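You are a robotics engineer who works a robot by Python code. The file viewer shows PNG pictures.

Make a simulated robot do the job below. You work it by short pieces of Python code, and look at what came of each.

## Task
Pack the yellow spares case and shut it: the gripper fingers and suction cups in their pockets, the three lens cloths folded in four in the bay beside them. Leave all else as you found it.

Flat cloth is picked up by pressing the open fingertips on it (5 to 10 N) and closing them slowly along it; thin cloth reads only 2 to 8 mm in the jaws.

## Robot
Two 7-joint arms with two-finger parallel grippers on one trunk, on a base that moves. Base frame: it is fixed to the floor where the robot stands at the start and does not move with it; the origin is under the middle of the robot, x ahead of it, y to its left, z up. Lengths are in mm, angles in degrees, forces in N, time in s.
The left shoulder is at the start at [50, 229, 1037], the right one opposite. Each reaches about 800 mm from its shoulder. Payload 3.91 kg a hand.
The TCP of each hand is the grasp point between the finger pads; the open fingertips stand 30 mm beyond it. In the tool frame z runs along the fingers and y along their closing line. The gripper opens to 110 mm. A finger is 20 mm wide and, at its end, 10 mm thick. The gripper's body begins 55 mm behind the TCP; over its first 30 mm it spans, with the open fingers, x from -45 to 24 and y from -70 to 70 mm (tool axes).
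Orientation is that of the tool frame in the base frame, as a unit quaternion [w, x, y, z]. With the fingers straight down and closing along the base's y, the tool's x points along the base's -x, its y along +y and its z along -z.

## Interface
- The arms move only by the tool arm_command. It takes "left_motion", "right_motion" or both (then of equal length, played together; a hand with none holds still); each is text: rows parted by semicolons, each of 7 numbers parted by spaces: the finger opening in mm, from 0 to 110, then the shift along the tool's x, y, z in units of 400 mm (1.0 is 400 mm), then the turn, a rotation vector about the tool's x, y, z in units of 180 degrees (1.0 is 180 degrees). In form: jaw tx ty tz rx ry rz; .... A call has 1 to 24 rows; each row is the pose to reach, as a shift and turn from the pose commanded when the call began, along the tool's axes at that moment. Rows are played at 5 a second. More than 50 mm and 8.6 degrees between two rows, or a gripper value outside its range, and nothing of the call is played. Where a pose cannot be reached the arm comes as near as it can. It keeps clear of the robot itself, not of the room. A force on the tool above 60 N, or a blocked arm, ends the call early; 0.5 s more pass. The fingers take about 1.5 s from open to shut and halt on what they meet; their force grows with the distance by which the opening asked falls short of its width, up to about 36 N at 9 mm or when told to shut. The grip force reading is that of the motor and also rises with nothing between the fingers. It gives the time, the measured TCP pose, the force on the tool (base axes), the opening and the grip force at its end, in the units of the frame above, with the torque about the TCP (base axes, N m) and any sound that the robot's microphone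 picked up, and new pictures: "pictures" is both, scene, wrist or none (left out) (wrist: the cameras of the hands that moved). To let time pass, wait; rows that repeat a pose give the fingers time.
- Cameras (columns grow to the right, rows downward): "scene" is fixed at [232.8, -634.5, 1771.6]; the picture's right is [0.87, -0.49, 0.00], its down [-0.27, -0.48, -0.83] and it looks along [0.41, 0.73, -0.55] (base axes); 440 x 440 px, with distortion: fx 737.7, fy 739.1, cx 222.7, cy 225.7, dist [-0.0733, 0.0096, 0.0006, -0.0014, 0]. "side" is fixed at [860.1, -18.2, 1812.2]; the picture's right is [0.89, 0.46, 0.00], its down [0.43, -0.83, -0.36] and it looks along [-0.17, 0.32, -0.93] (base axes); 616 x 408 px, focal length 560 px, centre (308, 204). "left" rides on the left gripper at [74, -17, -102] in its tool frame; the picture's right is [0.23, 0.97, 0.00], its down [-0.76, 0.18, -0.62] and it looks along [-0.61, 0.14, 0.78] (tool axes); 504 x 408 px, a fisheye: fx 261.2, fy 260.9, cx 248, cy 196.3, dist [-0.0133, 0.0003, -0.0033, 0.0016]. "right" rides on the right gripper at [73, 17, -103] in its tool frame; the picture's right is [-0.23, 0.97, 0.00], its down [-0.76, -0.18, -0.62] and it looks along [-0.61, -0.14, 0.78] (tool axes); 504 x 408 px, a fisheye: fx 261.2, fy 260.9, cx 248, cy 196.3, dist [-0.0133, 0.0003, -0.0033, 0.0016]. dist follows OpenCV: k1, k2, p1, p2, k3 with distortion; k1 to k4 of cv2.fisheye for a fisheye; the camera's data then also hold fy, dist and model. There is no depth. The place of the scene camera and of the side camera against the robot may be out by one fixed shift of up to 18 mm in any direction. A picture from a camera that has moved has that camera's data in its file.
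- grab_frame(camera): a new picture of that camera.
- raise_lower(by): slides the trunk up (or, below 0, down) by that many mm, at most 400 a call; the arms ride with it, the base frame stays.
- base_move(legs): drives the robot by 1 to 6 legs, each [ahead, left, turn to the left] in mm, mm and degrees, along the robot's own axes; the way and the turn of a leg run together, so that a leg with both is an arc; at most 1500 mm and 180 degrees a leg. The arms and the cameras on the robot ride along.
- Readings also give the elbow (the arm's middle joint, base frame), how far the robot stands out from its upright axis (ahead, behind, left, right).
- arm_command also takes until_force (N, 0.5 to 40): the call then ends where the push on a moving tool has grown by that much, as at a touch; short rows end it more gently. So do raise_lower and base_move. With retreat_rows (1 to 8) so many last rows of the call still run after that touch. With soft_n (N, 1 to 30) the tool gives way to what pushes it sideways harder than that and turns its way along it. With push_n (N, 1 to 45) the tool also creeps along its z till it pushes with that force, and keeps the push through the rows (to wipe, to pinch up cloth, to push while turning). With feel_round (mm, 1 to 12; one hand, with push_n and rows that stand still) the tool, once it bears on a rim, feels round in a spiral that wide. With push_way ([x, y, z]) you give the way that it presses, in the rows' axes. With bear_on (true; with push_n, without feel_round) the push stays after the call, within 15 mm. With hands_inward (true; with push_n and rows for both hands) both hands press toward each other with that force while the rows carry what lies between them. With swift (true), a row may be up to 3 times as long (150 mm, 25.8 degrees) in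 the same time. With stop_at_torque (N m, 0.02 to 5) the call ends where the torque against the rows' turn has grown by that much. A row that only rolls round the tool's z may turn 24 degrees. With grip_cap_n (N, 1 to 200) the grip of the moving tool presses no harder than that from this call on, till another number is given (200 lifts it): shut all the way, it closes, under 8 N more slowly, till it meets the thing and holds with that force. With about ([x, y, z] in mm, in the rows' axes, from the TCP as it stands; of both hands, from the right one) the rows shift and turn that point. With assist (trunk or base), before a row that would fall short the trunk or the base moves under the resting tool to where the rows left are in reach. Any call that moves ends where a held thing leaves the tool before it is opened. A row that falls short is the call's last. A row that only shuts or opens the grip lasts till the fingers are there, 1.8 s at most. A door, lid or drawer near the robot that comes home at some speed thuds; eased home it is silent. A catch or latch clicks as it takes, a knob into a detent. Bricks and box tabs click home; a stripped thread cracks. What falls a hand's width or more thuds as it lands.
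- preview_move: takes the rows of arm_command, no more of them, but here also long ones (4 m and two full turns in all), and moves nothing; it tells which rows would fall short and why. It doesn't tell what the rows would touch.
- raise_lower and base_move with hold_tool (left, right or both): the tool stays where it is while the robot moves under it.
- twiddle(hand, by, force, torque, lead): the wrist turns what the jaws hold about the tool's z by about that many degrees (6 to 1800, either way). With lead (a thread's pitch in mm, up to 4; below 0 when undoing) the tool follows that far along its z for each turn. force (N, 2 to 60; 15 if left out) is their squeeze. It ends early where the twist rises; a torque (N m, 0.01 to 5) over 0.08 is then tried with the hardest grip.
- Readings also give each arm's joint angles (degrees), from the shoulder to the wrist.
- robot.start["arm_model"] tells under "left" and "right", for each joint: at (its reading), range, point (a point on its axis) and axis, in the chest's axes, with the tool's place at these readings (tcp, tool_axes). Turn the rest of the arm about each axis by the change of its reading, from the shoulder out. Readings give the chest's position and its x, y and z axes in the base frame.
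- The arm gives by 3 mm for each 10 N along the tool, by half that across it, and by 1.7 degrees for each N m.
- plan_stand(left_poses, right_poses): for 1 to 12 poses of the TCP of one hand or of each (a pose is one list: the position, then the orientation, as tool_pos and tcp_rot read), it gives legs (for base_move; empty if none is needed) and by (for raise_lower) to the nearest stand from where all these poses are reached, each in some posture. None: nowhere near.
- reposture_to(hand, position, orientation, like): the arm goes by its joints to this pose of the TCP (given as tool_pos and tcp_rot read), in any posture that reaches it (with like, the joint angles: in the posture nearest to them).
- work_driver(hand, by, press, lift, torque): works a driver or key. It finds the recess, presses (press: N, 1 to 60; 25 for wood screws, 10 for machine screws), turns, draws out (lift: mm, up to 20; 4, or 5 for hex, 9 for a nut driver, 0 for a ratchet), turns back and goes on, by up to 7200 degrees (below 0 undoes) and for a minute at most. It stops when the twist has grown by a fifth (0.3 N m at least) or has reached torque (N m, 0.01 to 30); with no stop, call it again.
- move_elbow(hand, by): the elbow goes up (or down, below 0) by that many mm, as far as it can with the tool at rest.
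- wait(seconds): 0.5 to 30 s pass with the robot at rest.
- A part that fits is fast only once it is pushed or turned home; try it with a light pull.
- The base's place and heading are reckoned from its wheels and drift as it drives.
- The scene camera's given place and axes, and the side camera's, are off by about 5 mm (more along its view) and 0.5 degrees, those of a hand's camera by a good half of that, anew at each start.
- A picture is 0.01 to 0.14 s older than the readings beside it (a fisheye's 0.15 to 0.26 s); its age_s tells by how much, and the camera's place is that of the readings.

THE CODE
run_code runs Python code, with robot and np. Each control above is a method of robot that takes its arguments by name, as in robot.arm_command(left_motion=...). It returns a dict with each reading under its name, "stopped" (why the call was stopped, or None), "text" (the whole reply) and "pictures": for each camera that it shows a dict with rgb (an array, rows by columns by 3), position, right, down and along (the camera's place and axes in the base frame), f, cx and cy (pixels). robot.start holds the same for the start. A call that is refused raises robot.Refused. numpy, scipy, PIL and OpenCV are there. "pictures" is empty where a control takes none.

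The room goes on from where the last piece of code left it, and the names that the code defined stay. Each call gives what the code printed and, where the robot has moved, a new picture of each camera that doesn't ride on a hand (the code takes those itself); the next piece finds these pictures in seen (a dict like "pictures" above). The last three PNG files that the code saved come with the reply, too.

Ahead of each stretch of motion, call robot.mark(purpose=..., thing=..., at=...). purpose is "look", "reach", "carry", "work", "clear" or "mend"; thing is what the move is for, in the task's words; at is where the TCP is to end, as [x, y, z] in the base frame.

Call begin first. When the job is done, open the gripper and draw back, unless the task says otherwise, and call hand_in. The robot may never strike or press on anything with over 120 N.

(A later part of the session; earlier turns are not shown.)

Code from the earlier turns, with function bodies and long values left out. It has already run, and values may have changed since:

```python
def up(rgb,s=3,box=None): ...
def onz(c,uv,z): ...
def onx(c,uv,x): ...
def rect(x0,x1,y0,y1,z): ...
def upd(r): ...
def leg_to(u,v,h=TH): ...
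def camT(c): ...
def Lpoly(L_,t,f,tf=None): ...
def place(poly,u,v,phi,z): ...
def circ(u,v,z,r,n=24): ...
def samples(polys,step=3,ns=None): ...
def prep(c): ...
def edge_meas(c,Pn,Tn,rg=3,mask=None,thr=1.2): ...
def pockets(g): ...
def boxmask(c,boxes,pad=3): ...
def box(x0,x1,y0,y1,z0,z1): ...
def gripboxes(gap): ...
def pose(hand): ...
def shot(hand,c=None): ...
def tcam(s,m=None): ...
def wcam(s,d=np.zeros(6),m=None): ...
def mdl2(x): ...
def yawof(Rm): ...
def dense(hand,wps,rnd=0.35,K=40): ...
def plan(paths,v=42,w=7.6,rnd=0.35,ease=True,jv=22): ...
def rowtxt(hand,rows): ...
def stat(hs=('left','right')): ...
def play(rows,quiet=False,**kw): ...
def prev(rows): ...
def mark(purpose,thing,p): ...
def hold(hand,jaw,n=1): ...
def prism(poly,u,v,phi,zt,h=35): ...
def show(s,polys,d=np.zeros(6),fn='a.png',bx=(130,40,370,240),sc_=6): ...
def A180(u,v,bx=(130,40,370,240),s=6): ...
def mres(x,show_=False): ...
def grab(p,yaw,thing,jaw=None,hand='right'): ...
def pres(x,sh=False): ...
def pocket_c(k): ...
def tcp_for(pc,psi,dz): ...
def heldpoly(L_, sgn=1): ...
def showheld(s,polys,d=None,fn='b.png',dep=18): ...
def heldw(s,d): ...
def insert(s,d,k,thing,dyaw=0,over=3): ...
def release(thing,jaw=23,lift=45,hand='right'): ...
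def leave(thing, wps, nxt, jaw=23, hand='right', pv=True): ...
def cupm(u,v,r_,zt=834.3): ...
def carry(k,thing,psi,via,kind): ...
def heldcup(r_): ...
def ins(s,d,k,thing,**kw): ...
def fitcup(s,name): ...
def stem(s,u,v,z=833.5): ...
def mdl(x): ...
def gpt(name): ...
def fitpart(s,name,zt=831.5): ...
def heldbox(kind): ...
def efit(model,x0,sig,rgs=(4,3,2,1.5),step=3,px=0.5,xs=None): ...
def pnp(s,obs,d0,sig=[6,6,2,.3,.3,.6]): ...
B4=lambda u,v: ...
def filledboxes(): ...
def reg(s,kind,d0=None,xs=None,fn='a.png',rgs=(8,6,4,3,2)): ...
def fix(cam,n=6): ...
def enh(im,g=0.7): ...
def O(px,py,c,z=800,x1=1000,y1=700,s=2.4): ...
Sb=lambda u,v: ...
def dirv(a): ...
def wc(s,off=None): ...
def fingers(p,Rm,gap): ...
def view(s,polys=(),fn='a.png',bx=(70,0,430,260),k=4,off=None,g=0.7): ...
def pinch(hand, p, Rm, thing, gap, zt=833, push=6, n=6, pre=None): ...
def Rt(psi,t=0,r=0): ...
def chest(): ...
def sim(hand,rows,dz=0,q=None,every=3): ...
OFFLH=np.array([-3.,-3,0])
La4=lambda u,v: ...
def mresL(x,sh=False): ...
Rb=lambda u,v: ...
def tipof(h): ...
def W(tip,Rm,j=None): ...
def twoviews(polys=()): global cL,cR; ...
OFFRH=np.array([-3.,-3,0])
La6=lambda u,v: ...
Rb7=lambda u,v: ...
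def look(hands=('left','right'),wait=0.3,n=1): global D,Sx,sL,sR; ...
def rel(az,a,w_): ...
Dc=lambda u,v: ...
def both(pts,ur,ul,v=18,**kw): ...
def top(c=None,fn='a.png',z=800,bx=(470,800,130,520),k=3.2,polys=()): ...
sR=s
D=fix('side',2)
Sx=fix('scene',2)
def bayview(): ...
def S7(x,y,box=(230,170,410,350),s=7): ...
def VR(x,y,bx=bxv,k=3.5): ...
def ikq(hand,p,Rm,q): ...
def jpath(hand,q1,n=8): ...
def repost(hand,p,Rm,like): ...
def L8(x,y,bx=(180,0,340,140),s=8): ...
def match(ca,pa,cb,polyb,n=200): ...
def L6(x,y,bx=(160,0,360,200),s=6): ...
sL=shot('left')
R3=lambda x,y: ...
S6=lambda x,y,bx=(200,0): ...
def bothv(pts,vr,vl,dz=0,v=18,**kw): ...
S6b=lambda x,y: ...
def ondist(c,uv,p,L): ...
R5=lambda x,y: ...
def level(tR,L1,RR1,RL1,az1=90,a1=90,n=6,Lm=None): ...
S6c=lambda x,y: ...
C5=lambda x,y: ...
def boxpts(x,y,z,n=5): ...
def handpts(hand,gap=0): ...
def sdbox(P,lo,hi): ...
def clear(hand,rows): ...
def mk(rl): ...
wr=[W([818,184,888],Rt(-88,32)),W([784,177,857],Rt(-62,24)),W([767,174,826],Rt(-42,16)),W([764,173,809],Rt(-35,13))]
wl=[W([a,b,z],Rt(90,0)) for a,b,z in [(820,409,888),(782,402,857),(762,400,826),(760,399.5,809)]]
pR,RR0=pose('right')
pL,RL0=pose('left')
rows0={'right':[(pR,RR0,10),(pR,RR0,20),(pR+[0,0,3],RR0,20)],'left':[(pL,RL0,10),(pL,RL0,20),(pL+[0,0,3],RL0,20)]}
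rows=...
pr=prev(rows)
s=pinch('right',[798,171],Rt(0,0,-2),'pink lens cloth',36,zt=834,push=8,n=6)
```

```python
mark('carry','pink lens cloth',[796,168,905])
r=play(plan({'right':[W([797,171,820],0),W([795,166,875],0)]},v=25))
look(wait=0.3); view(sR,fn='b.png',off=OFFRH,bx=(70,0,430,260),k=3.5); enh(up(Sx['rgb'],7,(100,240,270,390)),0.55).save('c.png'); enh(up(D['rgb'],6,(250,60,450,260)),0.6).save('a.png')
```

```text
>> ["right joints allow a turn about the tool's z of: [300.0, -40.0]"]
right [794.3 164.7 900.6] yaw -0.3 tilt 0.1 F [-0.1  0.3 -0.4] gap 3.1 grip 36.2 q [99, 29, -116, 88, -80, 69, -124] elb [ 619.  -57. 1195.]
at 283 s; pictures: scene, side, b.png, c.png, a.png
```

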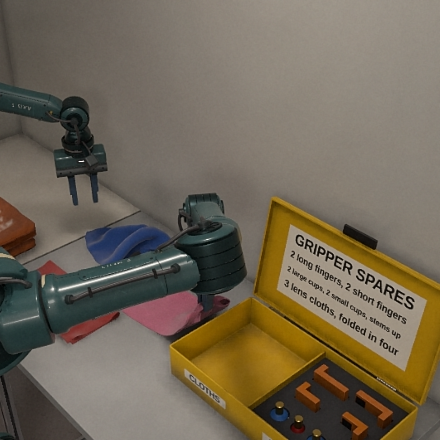

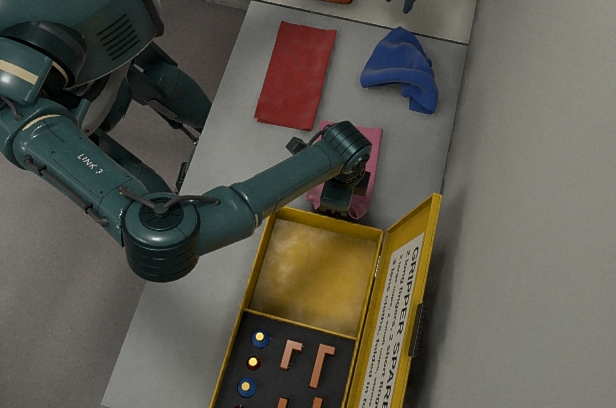

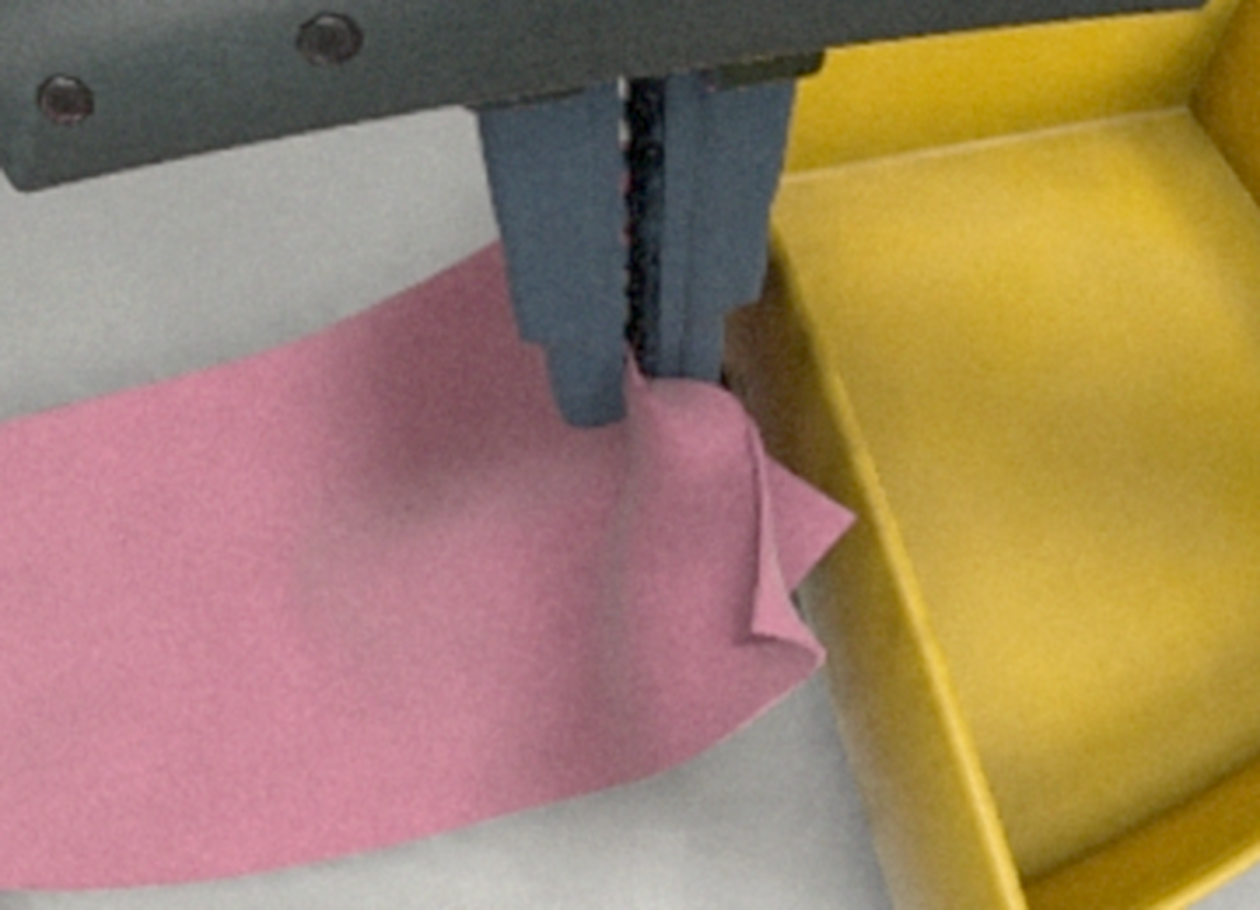

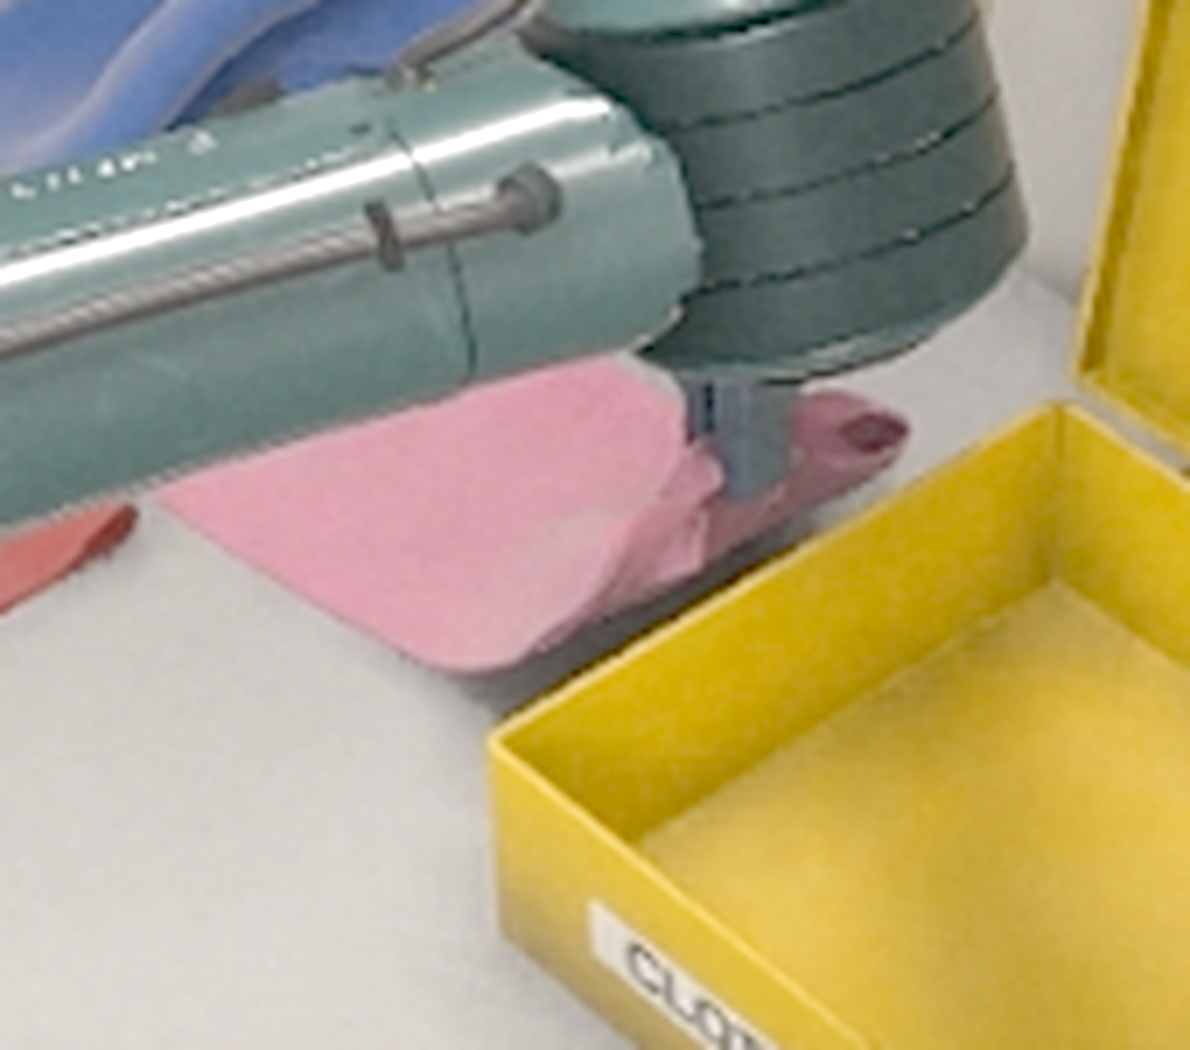

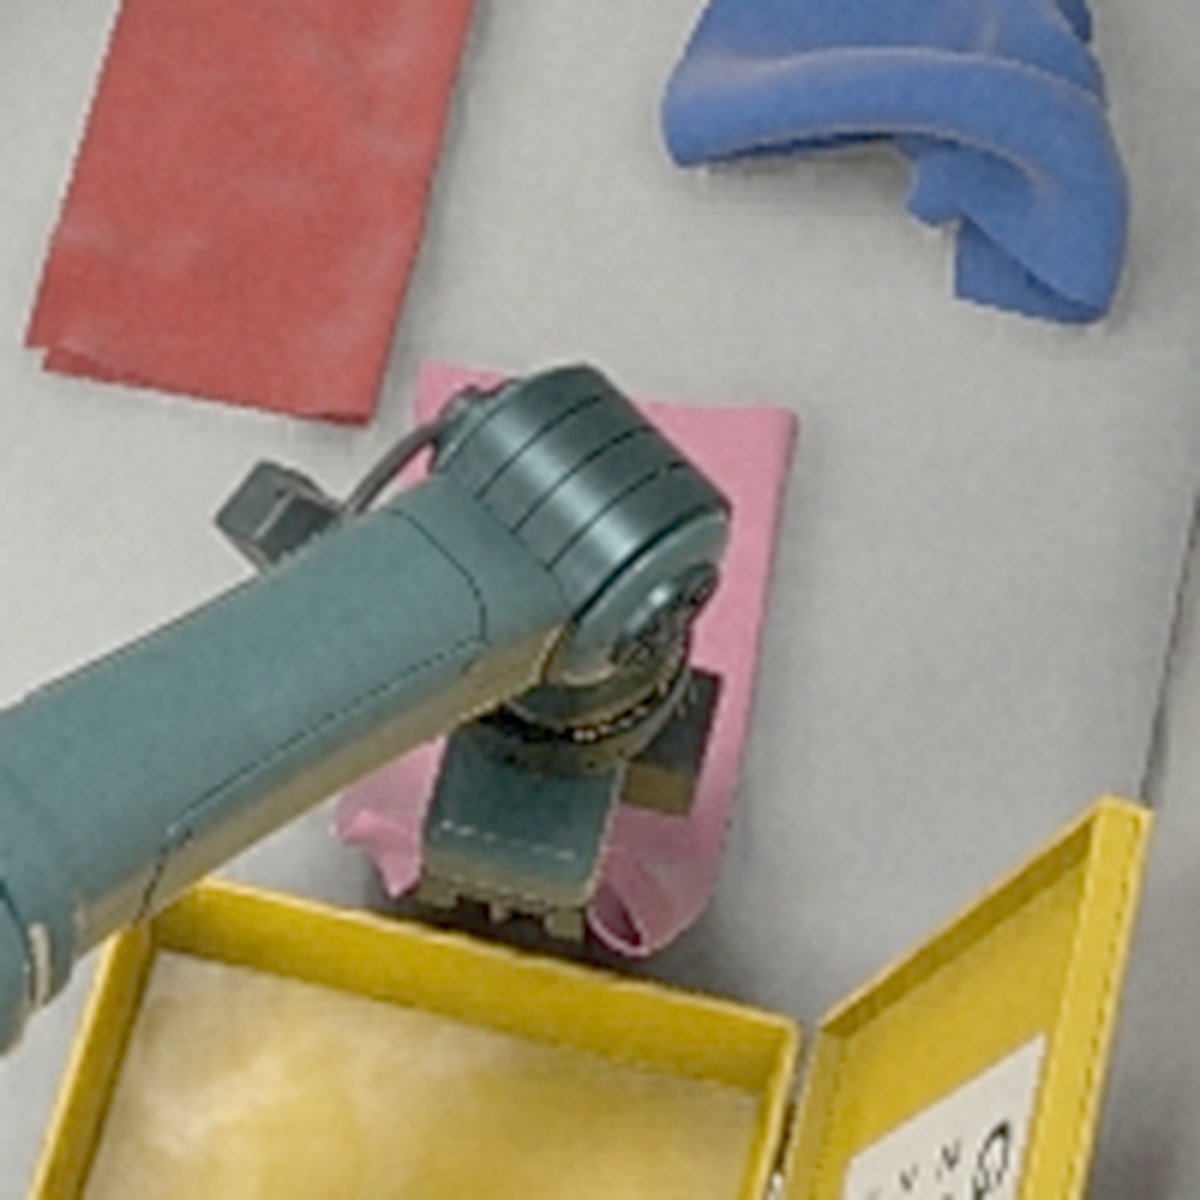

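```python
mark('carry','pink lens cloth',[784,-58,958])
rows=plan({'right':[W([792,140,905],0),W([786,70,925],0),W([784,-58,928],0)]},v=26)
pr=prev(rows); clear('right',rows['right'])
def bv():
    look(wait=0.3); view(sR,fn='b.png',off=OFFRH,bx=(60,0,500,300),k=2.8); enh(up(Sx['rgb'],6,(140,250,340,420)),0.55).save('c.png'); enh(up(D['rgb'],7,(230,170,410,350)),0.6).save('a.png')
if 'every row' in pr['text']:
    r=play(rows); bv()
```

```text
preview 11 rows: every row is in reach
right clearance {'lid': (69, 0), 'left': (19, 0), 'front': (98, 0), 'back': (78, 0), 'parts': (61, 9), 'wall': (143, 0)}
  >> ["right joints allow a turn about the tool's z of: [330.0, -20.0]"]
right [783.9 -58.2 958.9] yaw -0.2 tilt 0.6 F [ 0.1  0.2 -0.3] gap 3.1 grip 36.1 q [109, 58, -119, 89, -80, 78, -152] elb [ 515. -175. 1209.]
at 286 s; pictures: scene, side, b.png, c.png, a.png
```

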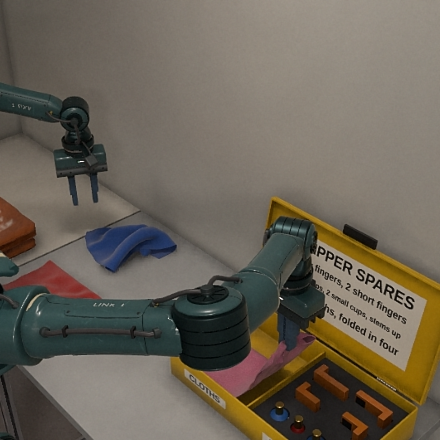

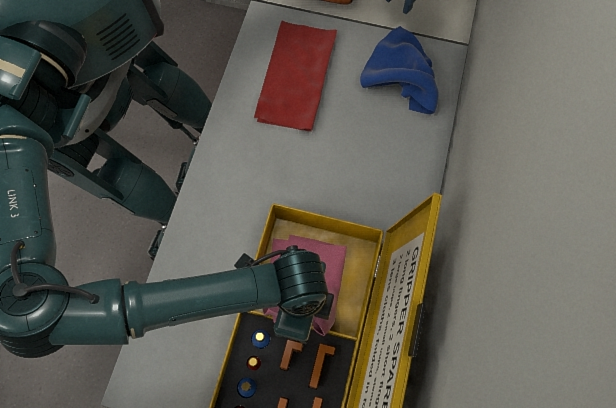

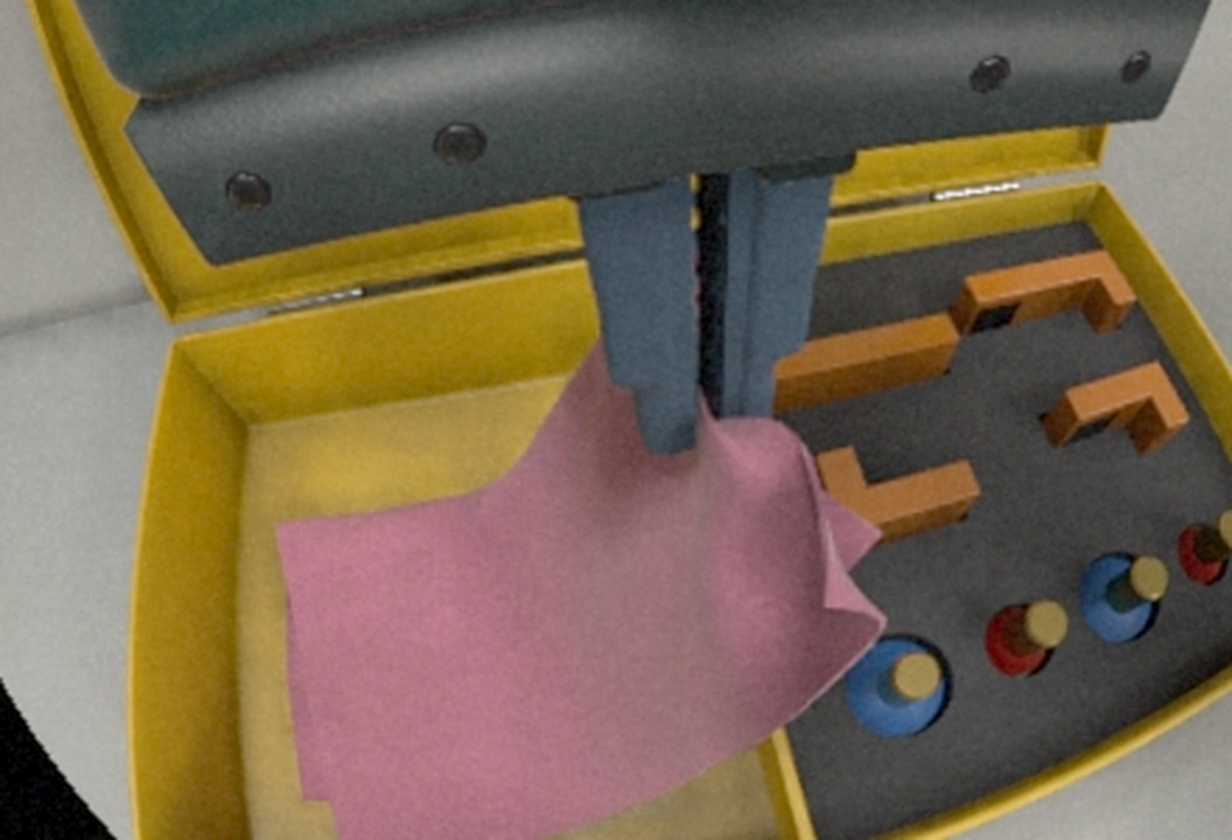

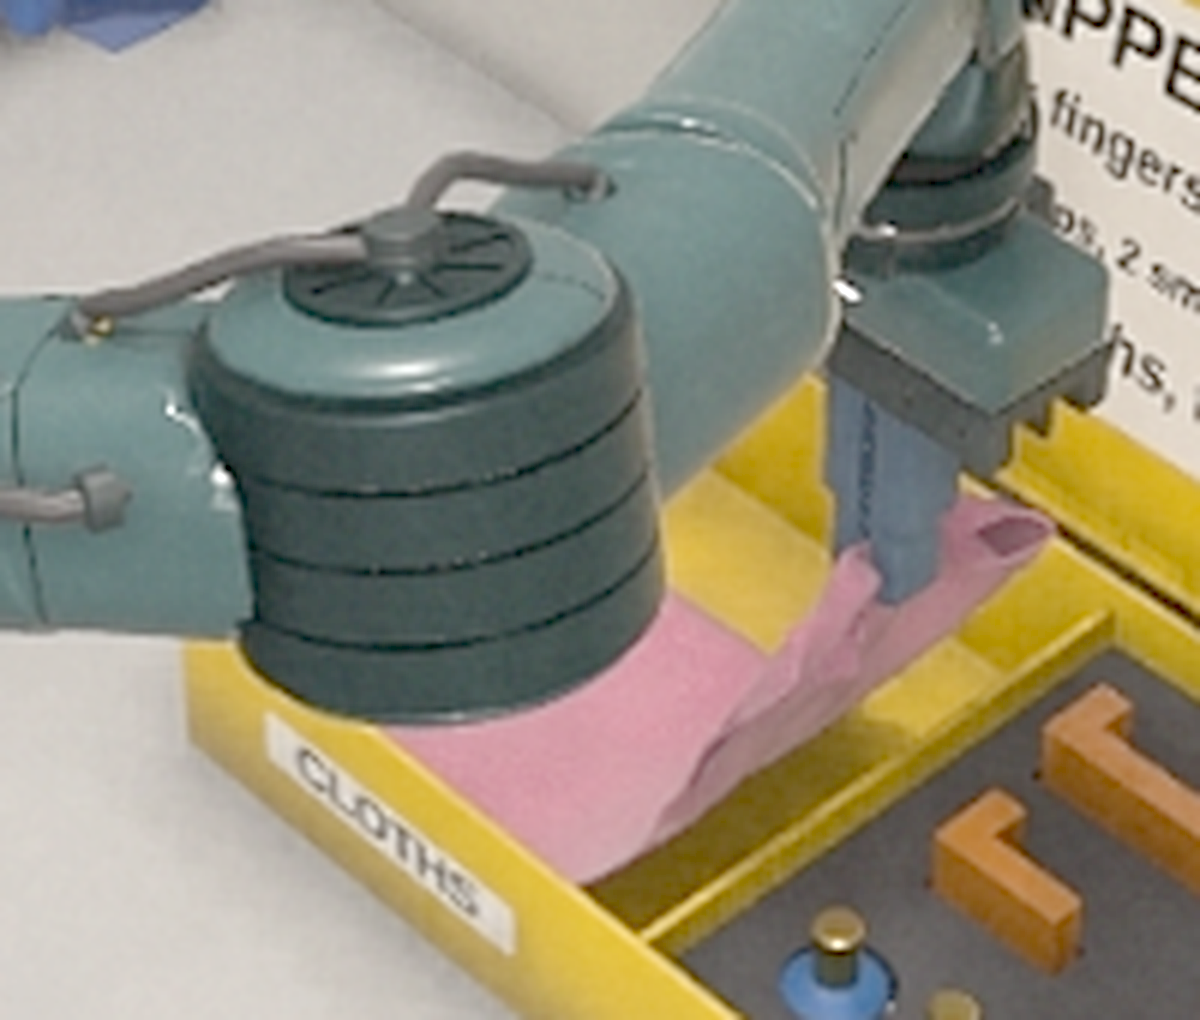

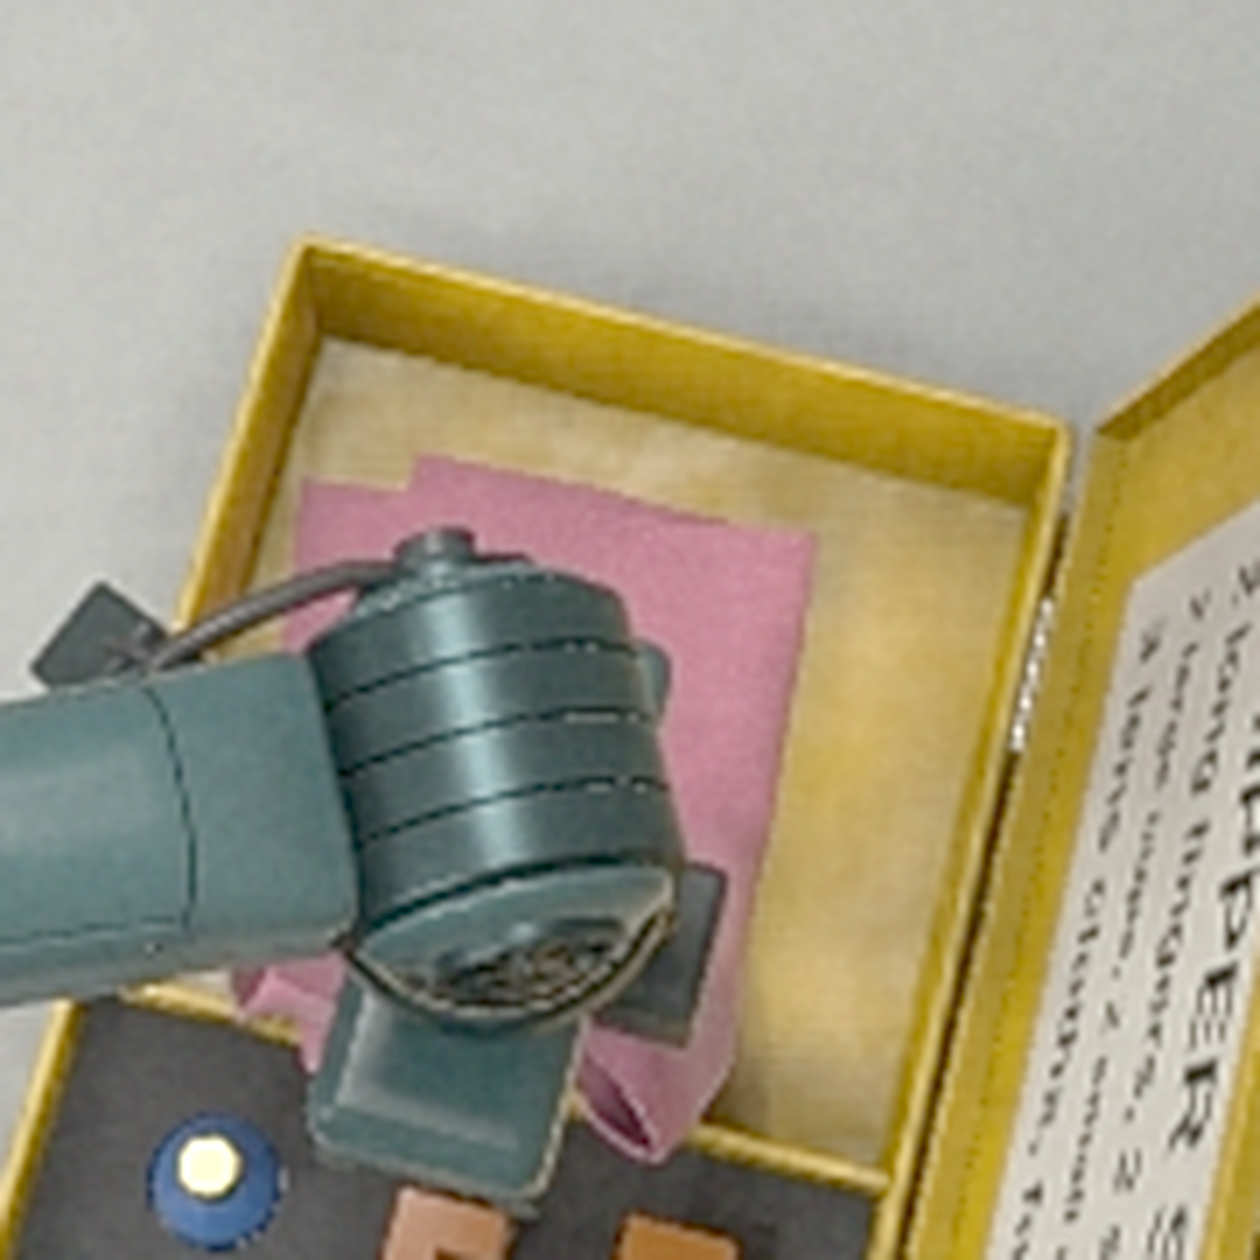

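```python
print([onz(D,S7(*p),805).round() for p in [(302,480),(418,455),(817,535),(770,870)]])
mark('work','pink lens cloth',[767,76,850])
rows=plan({'right':[W([778,-40,902],0),W([773,6,893],0),W([769,52,864],0),W([767,74,834],0),W([767,76,820],0)]},v=18)
pr=prev(rows); clear('right',rows['right'])
if 'every row' in pr['text']:
    r=play(rows); bv()
```

```text
[array([687.,  82., 805.]), array([716.,  97., 805.]), array([825., 102., 805.]), array([834.,  11., 805.])]
preview 12 rows: every row is in reach
right clearance {'lid': (81, 11), 'left': (33, 11), 'front': (68, 11), 'back': (78, 11), 'parts': (37, 2), 'wall': (154, 0)}
  >> ["right joints allow a turn about the tool's z of: [300.0, -40.0]"]
right [767.2  77.9 850.7] yaw 0.3 tilt 0.5 F [-0.1  0.4  0.6] gap 3.1 grip 36.0 q [96, 43, -121, 95, -87, 63, -129] elb [ 581. -119. 1175.]
at 289 s; pictures: scene, side, b.png, c.png, a.png
```

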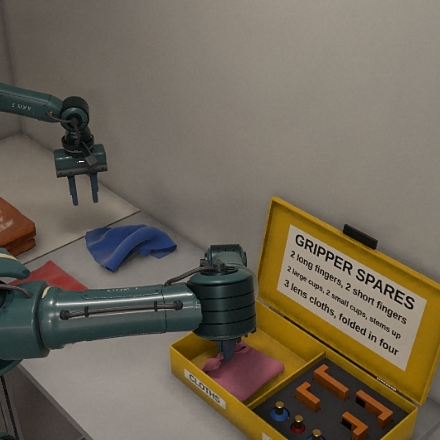

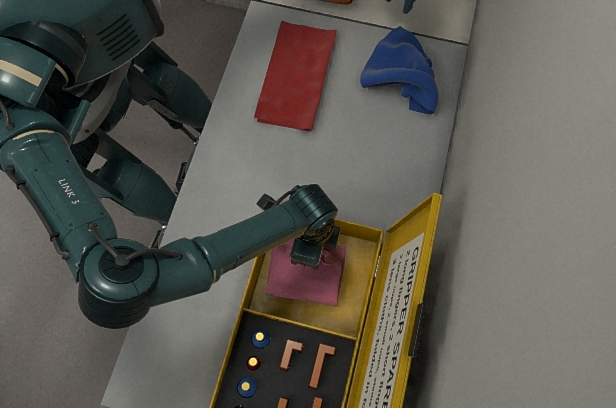

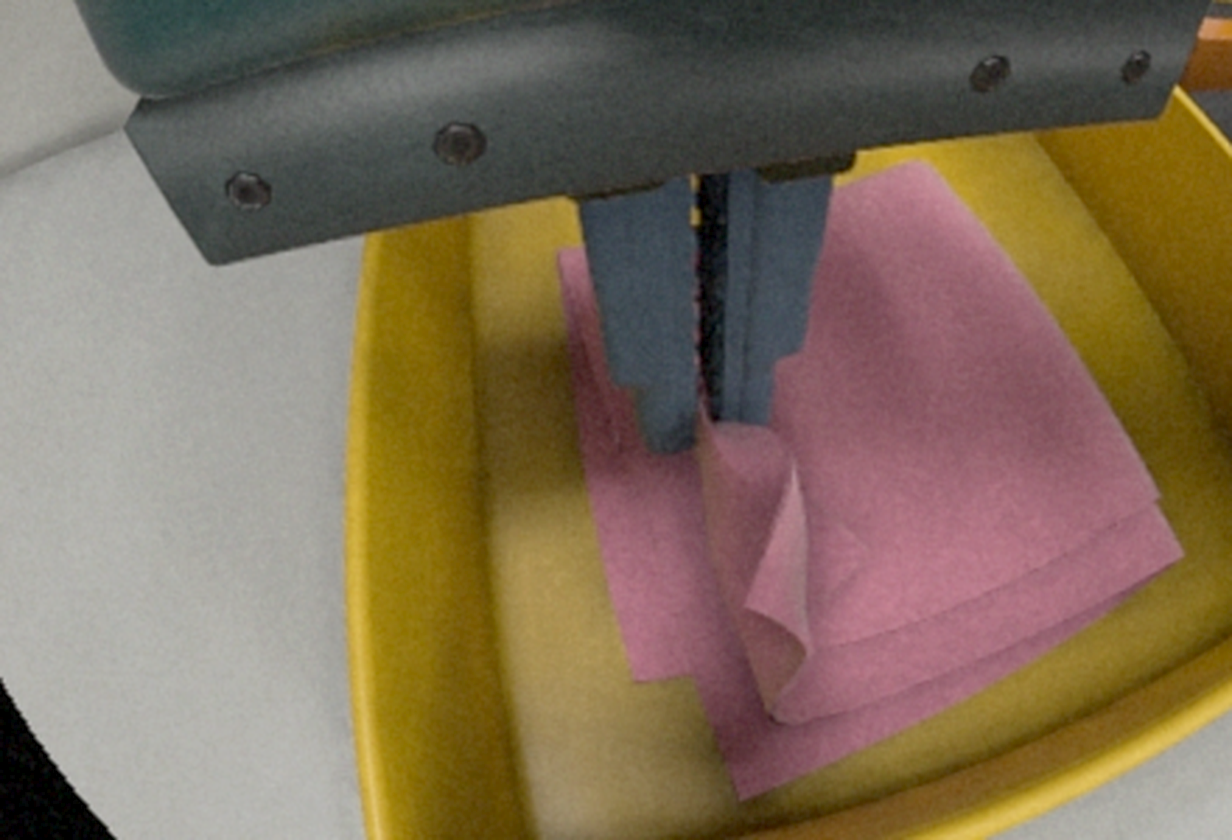

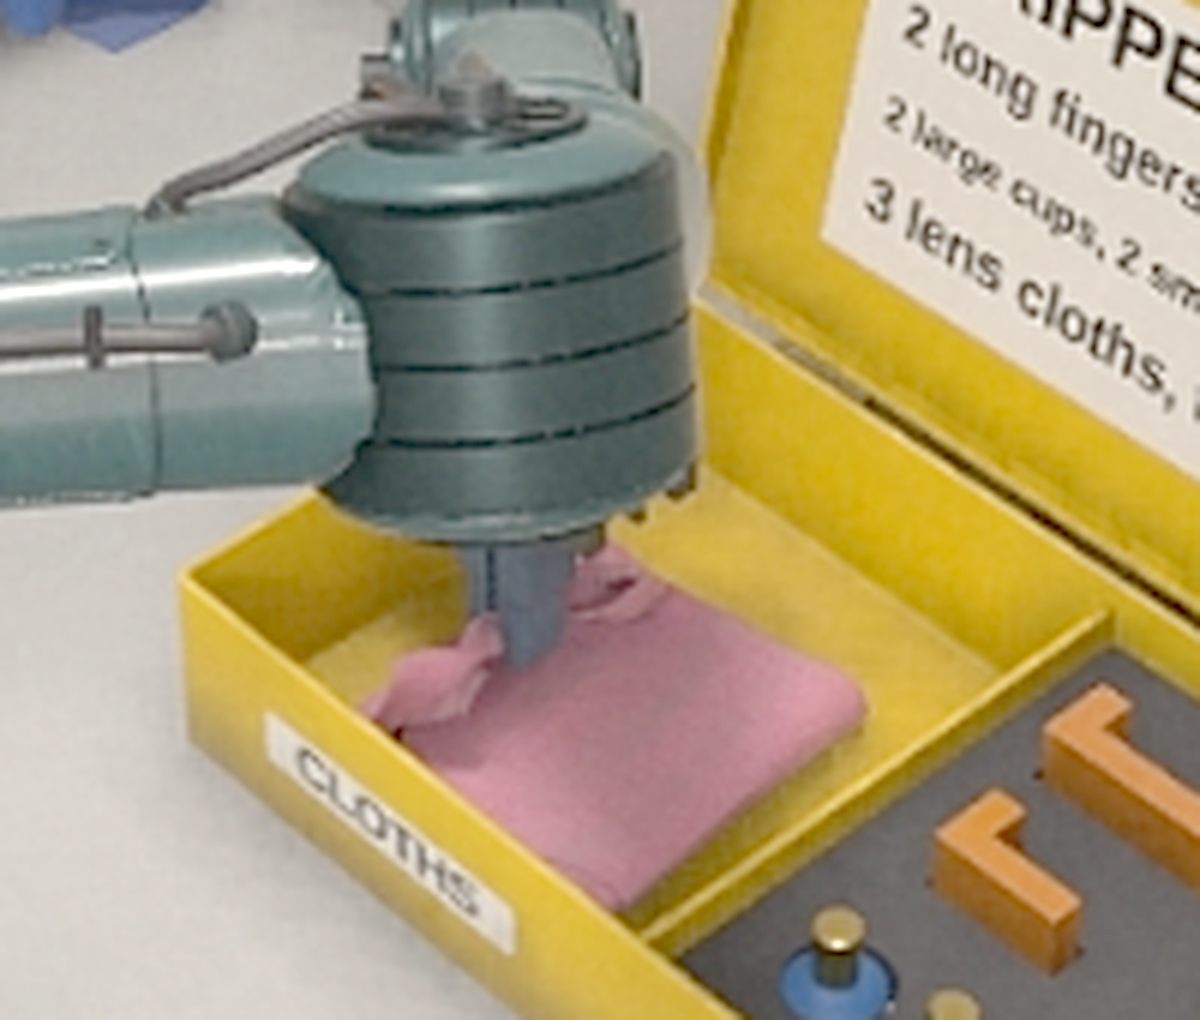

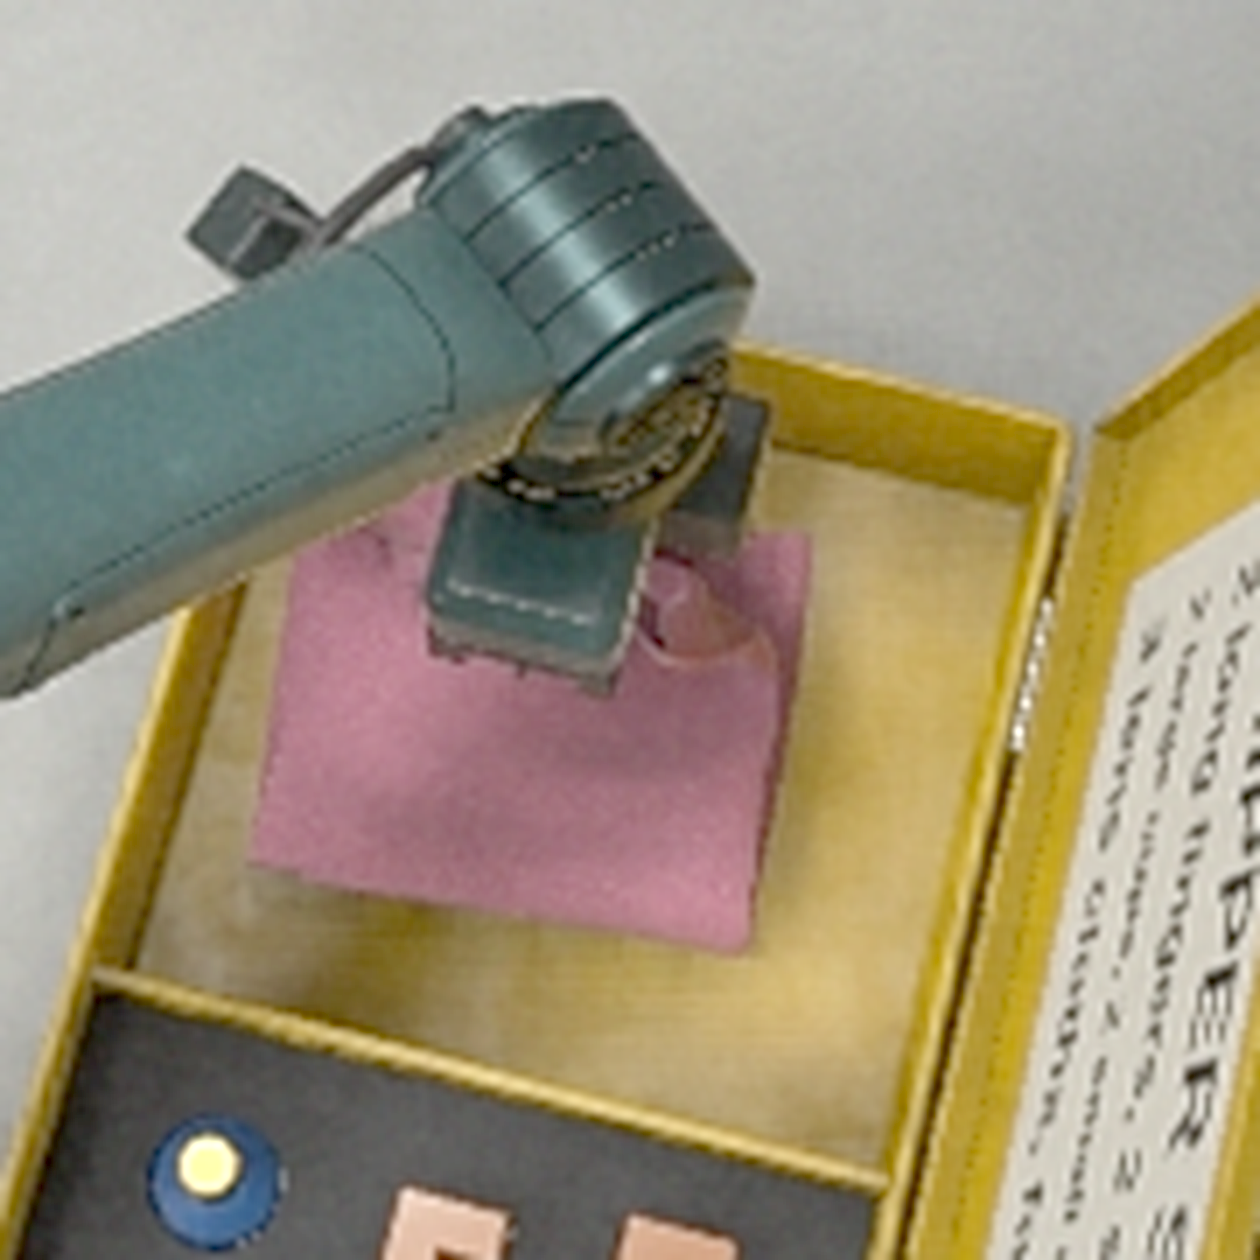

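```python
p,Rm=pose('right'); mark('clear','pink lens cloth',p+[0,3,3])
r=play({'right':[(p,Rm,10),(p+[0,1,1],Rm,18),(p+[0,2,2],Rm,22)]}); bv()
```

```text
>> ["right joints allow a turn about the tool's z of: [300.0, -40.0]"]
right [767.   79.3 852.6] yaw 0.3 tilt 0.4 F [ 0.1  0.1 -0.2] gap 22.1 grip 0.1 q [97, 42, -121, 96, -87, 63, -129] elb [ 581. -119. 1176.]
at 295 s; pictures: scene, side, b.png, c.png, a.png
```

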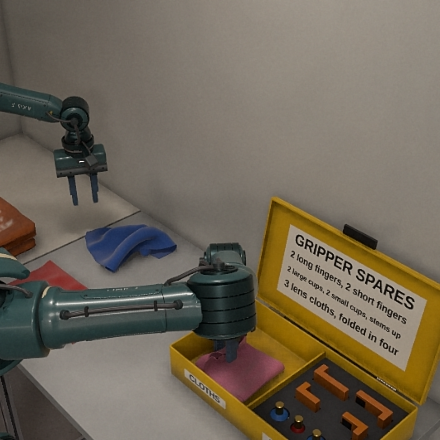

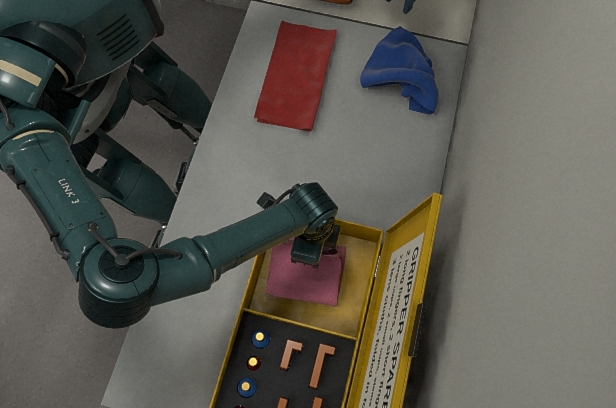

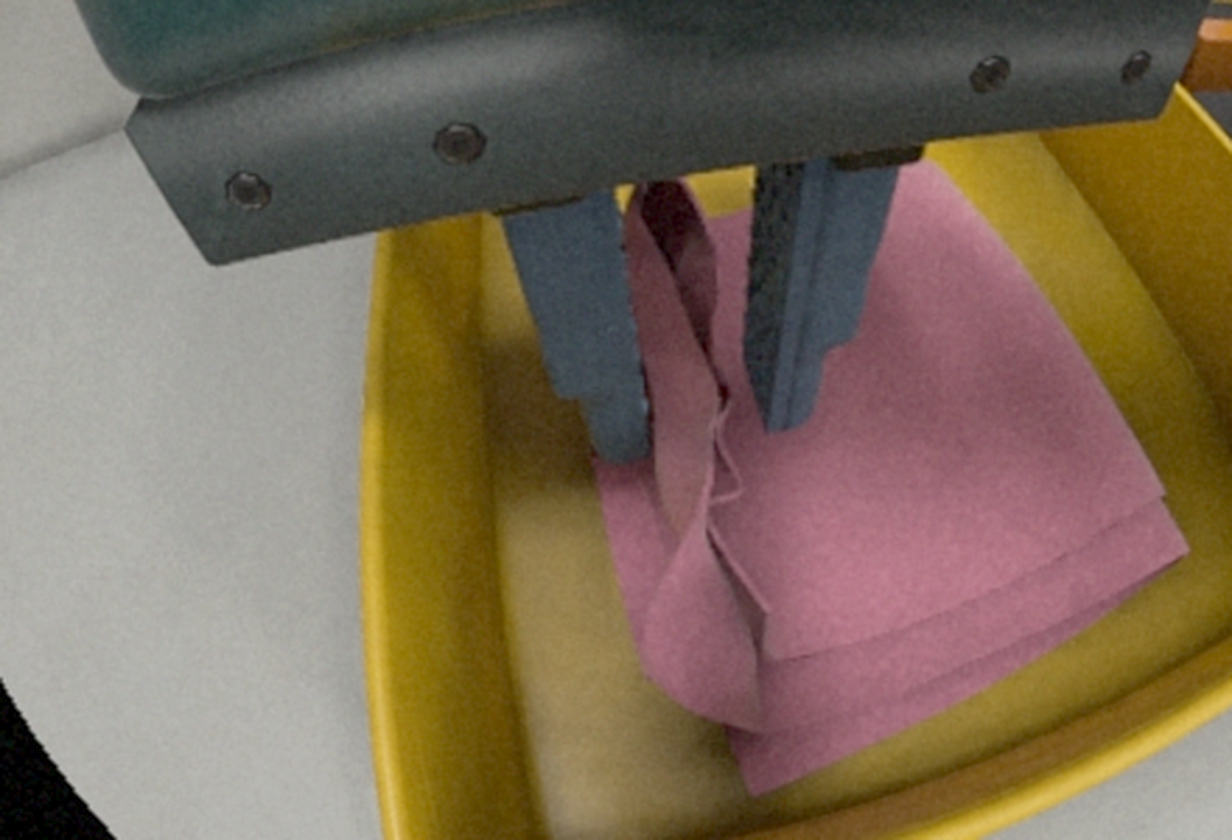

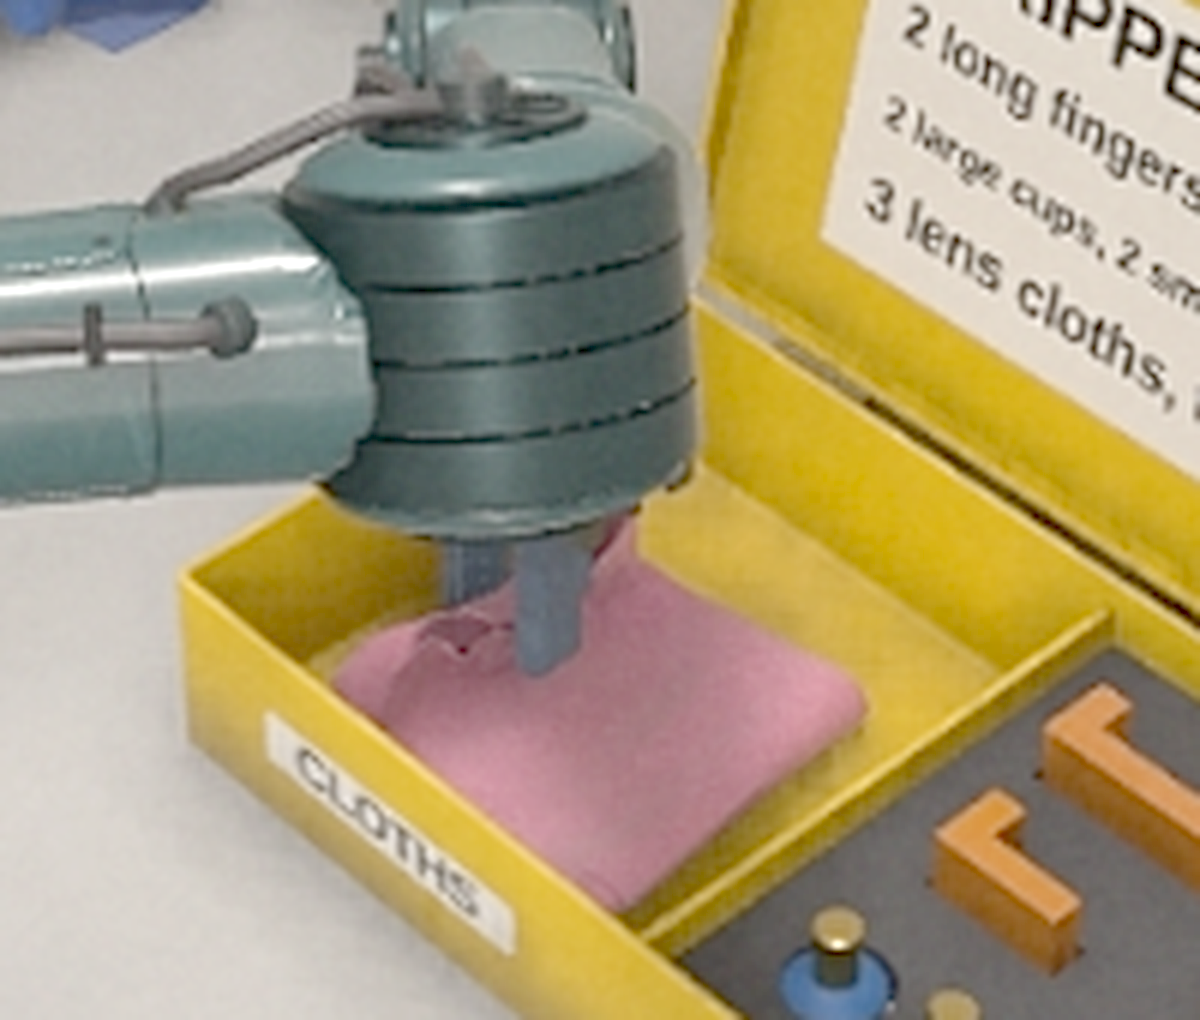

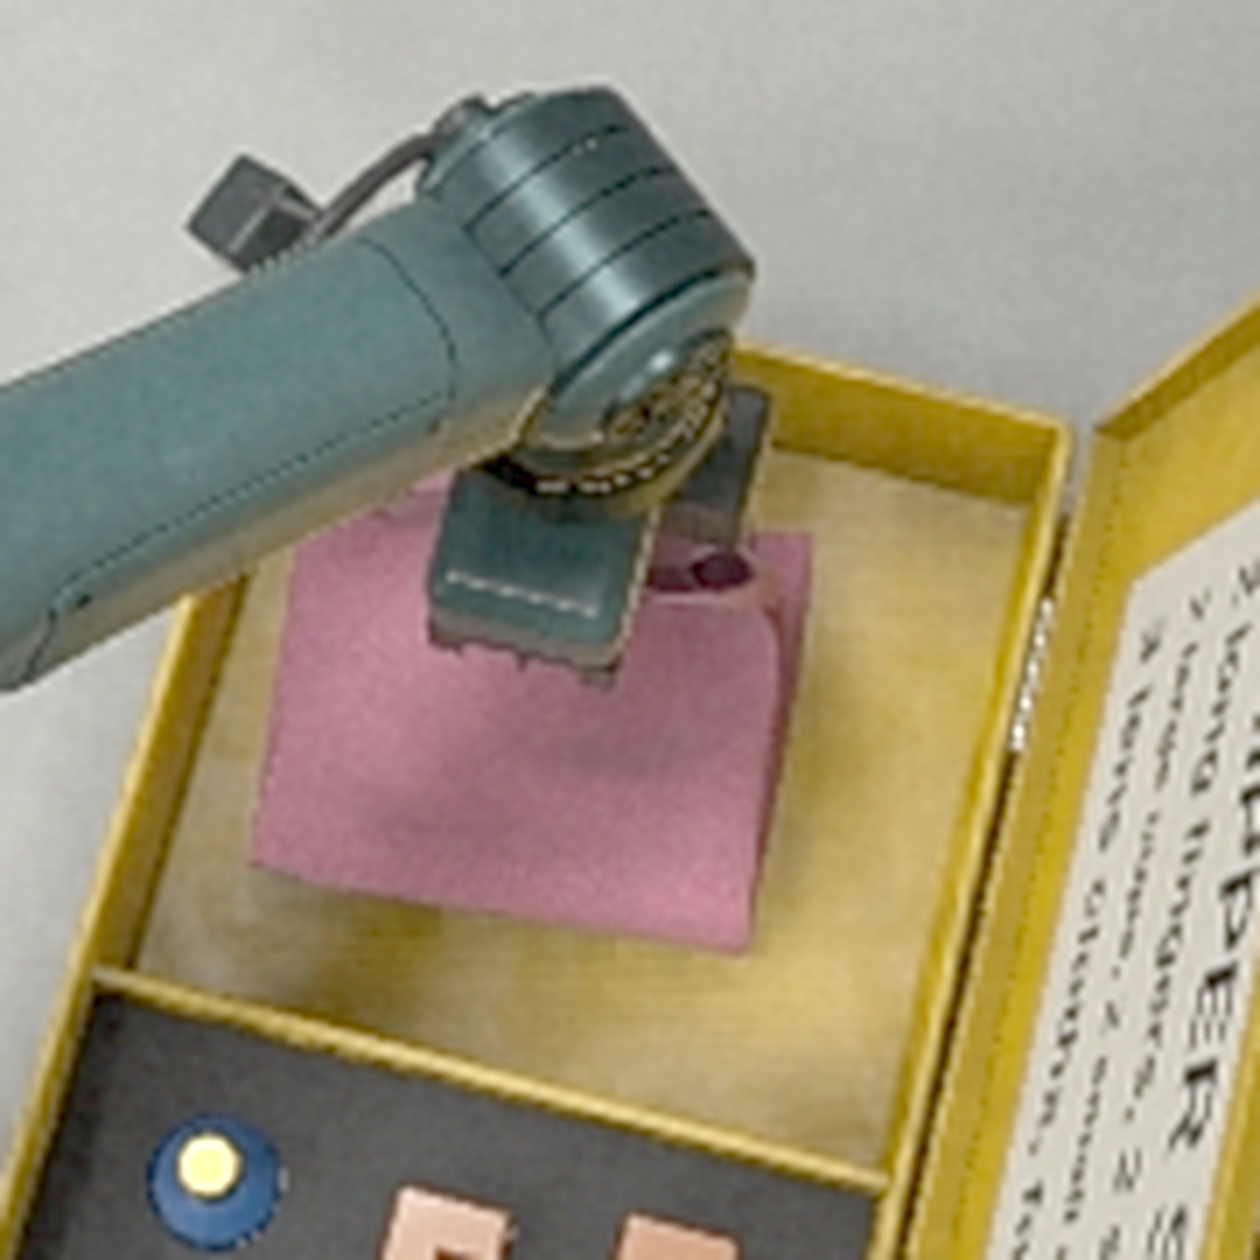

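```python
mark('clear','pink lens cloth',[760,96,925])
rows=plan({'right':[W([767,93,830],0,22),W([764,95,892],0,26)]},v=20,ease=False)
rows2=None
r=play(rows,quiet=True)
mark('reach','red lens cloth',[641,334,900])
rows=plan({'right':[W([720,170,900],0,32),W([641,334,870],0,38)]},v=40)
pr=prev(rows); clear('right',rows['right'])
if 'every row' in pr['text']:
    r=play(rows); look(wait=0.3); cR=wc(sR,OFFRH)
    top(cR,'b.png',bx=(550,750,250,450),k=5); enh(up(Sx['rgb'],6,(140,250,340,420)),0.55).save('c.png'); enh(up(D['rgb'],7,(230,170,410,350)),0.6).save('a.png')
```

```text
>> ["right joints allow a turn about the tool's z of: [300.0, -40.0]"]
preview 8 rows: every row is in reach
right clearance {'lid': (110, 0), 'left': (29, 0), 'front': (40, 2), 'back': (118, 0), 'parts': (148, 0), 'wall': (182, 0)}
  >> ["right joints allow a turn about the tool's z of: [260.0, -80.0]"]
right [641.  334.3 901.2] yaw -0.3 tilt 0.0 F [ 0.   0.1 -0.1] gap 37.7 grip 0.1 q [101, 7, -113, 106, -85, 67, -84] elb [ 647.   57. 1208.]
at 298 s; pictures: scene, side, b.png, c.png, a.png
```

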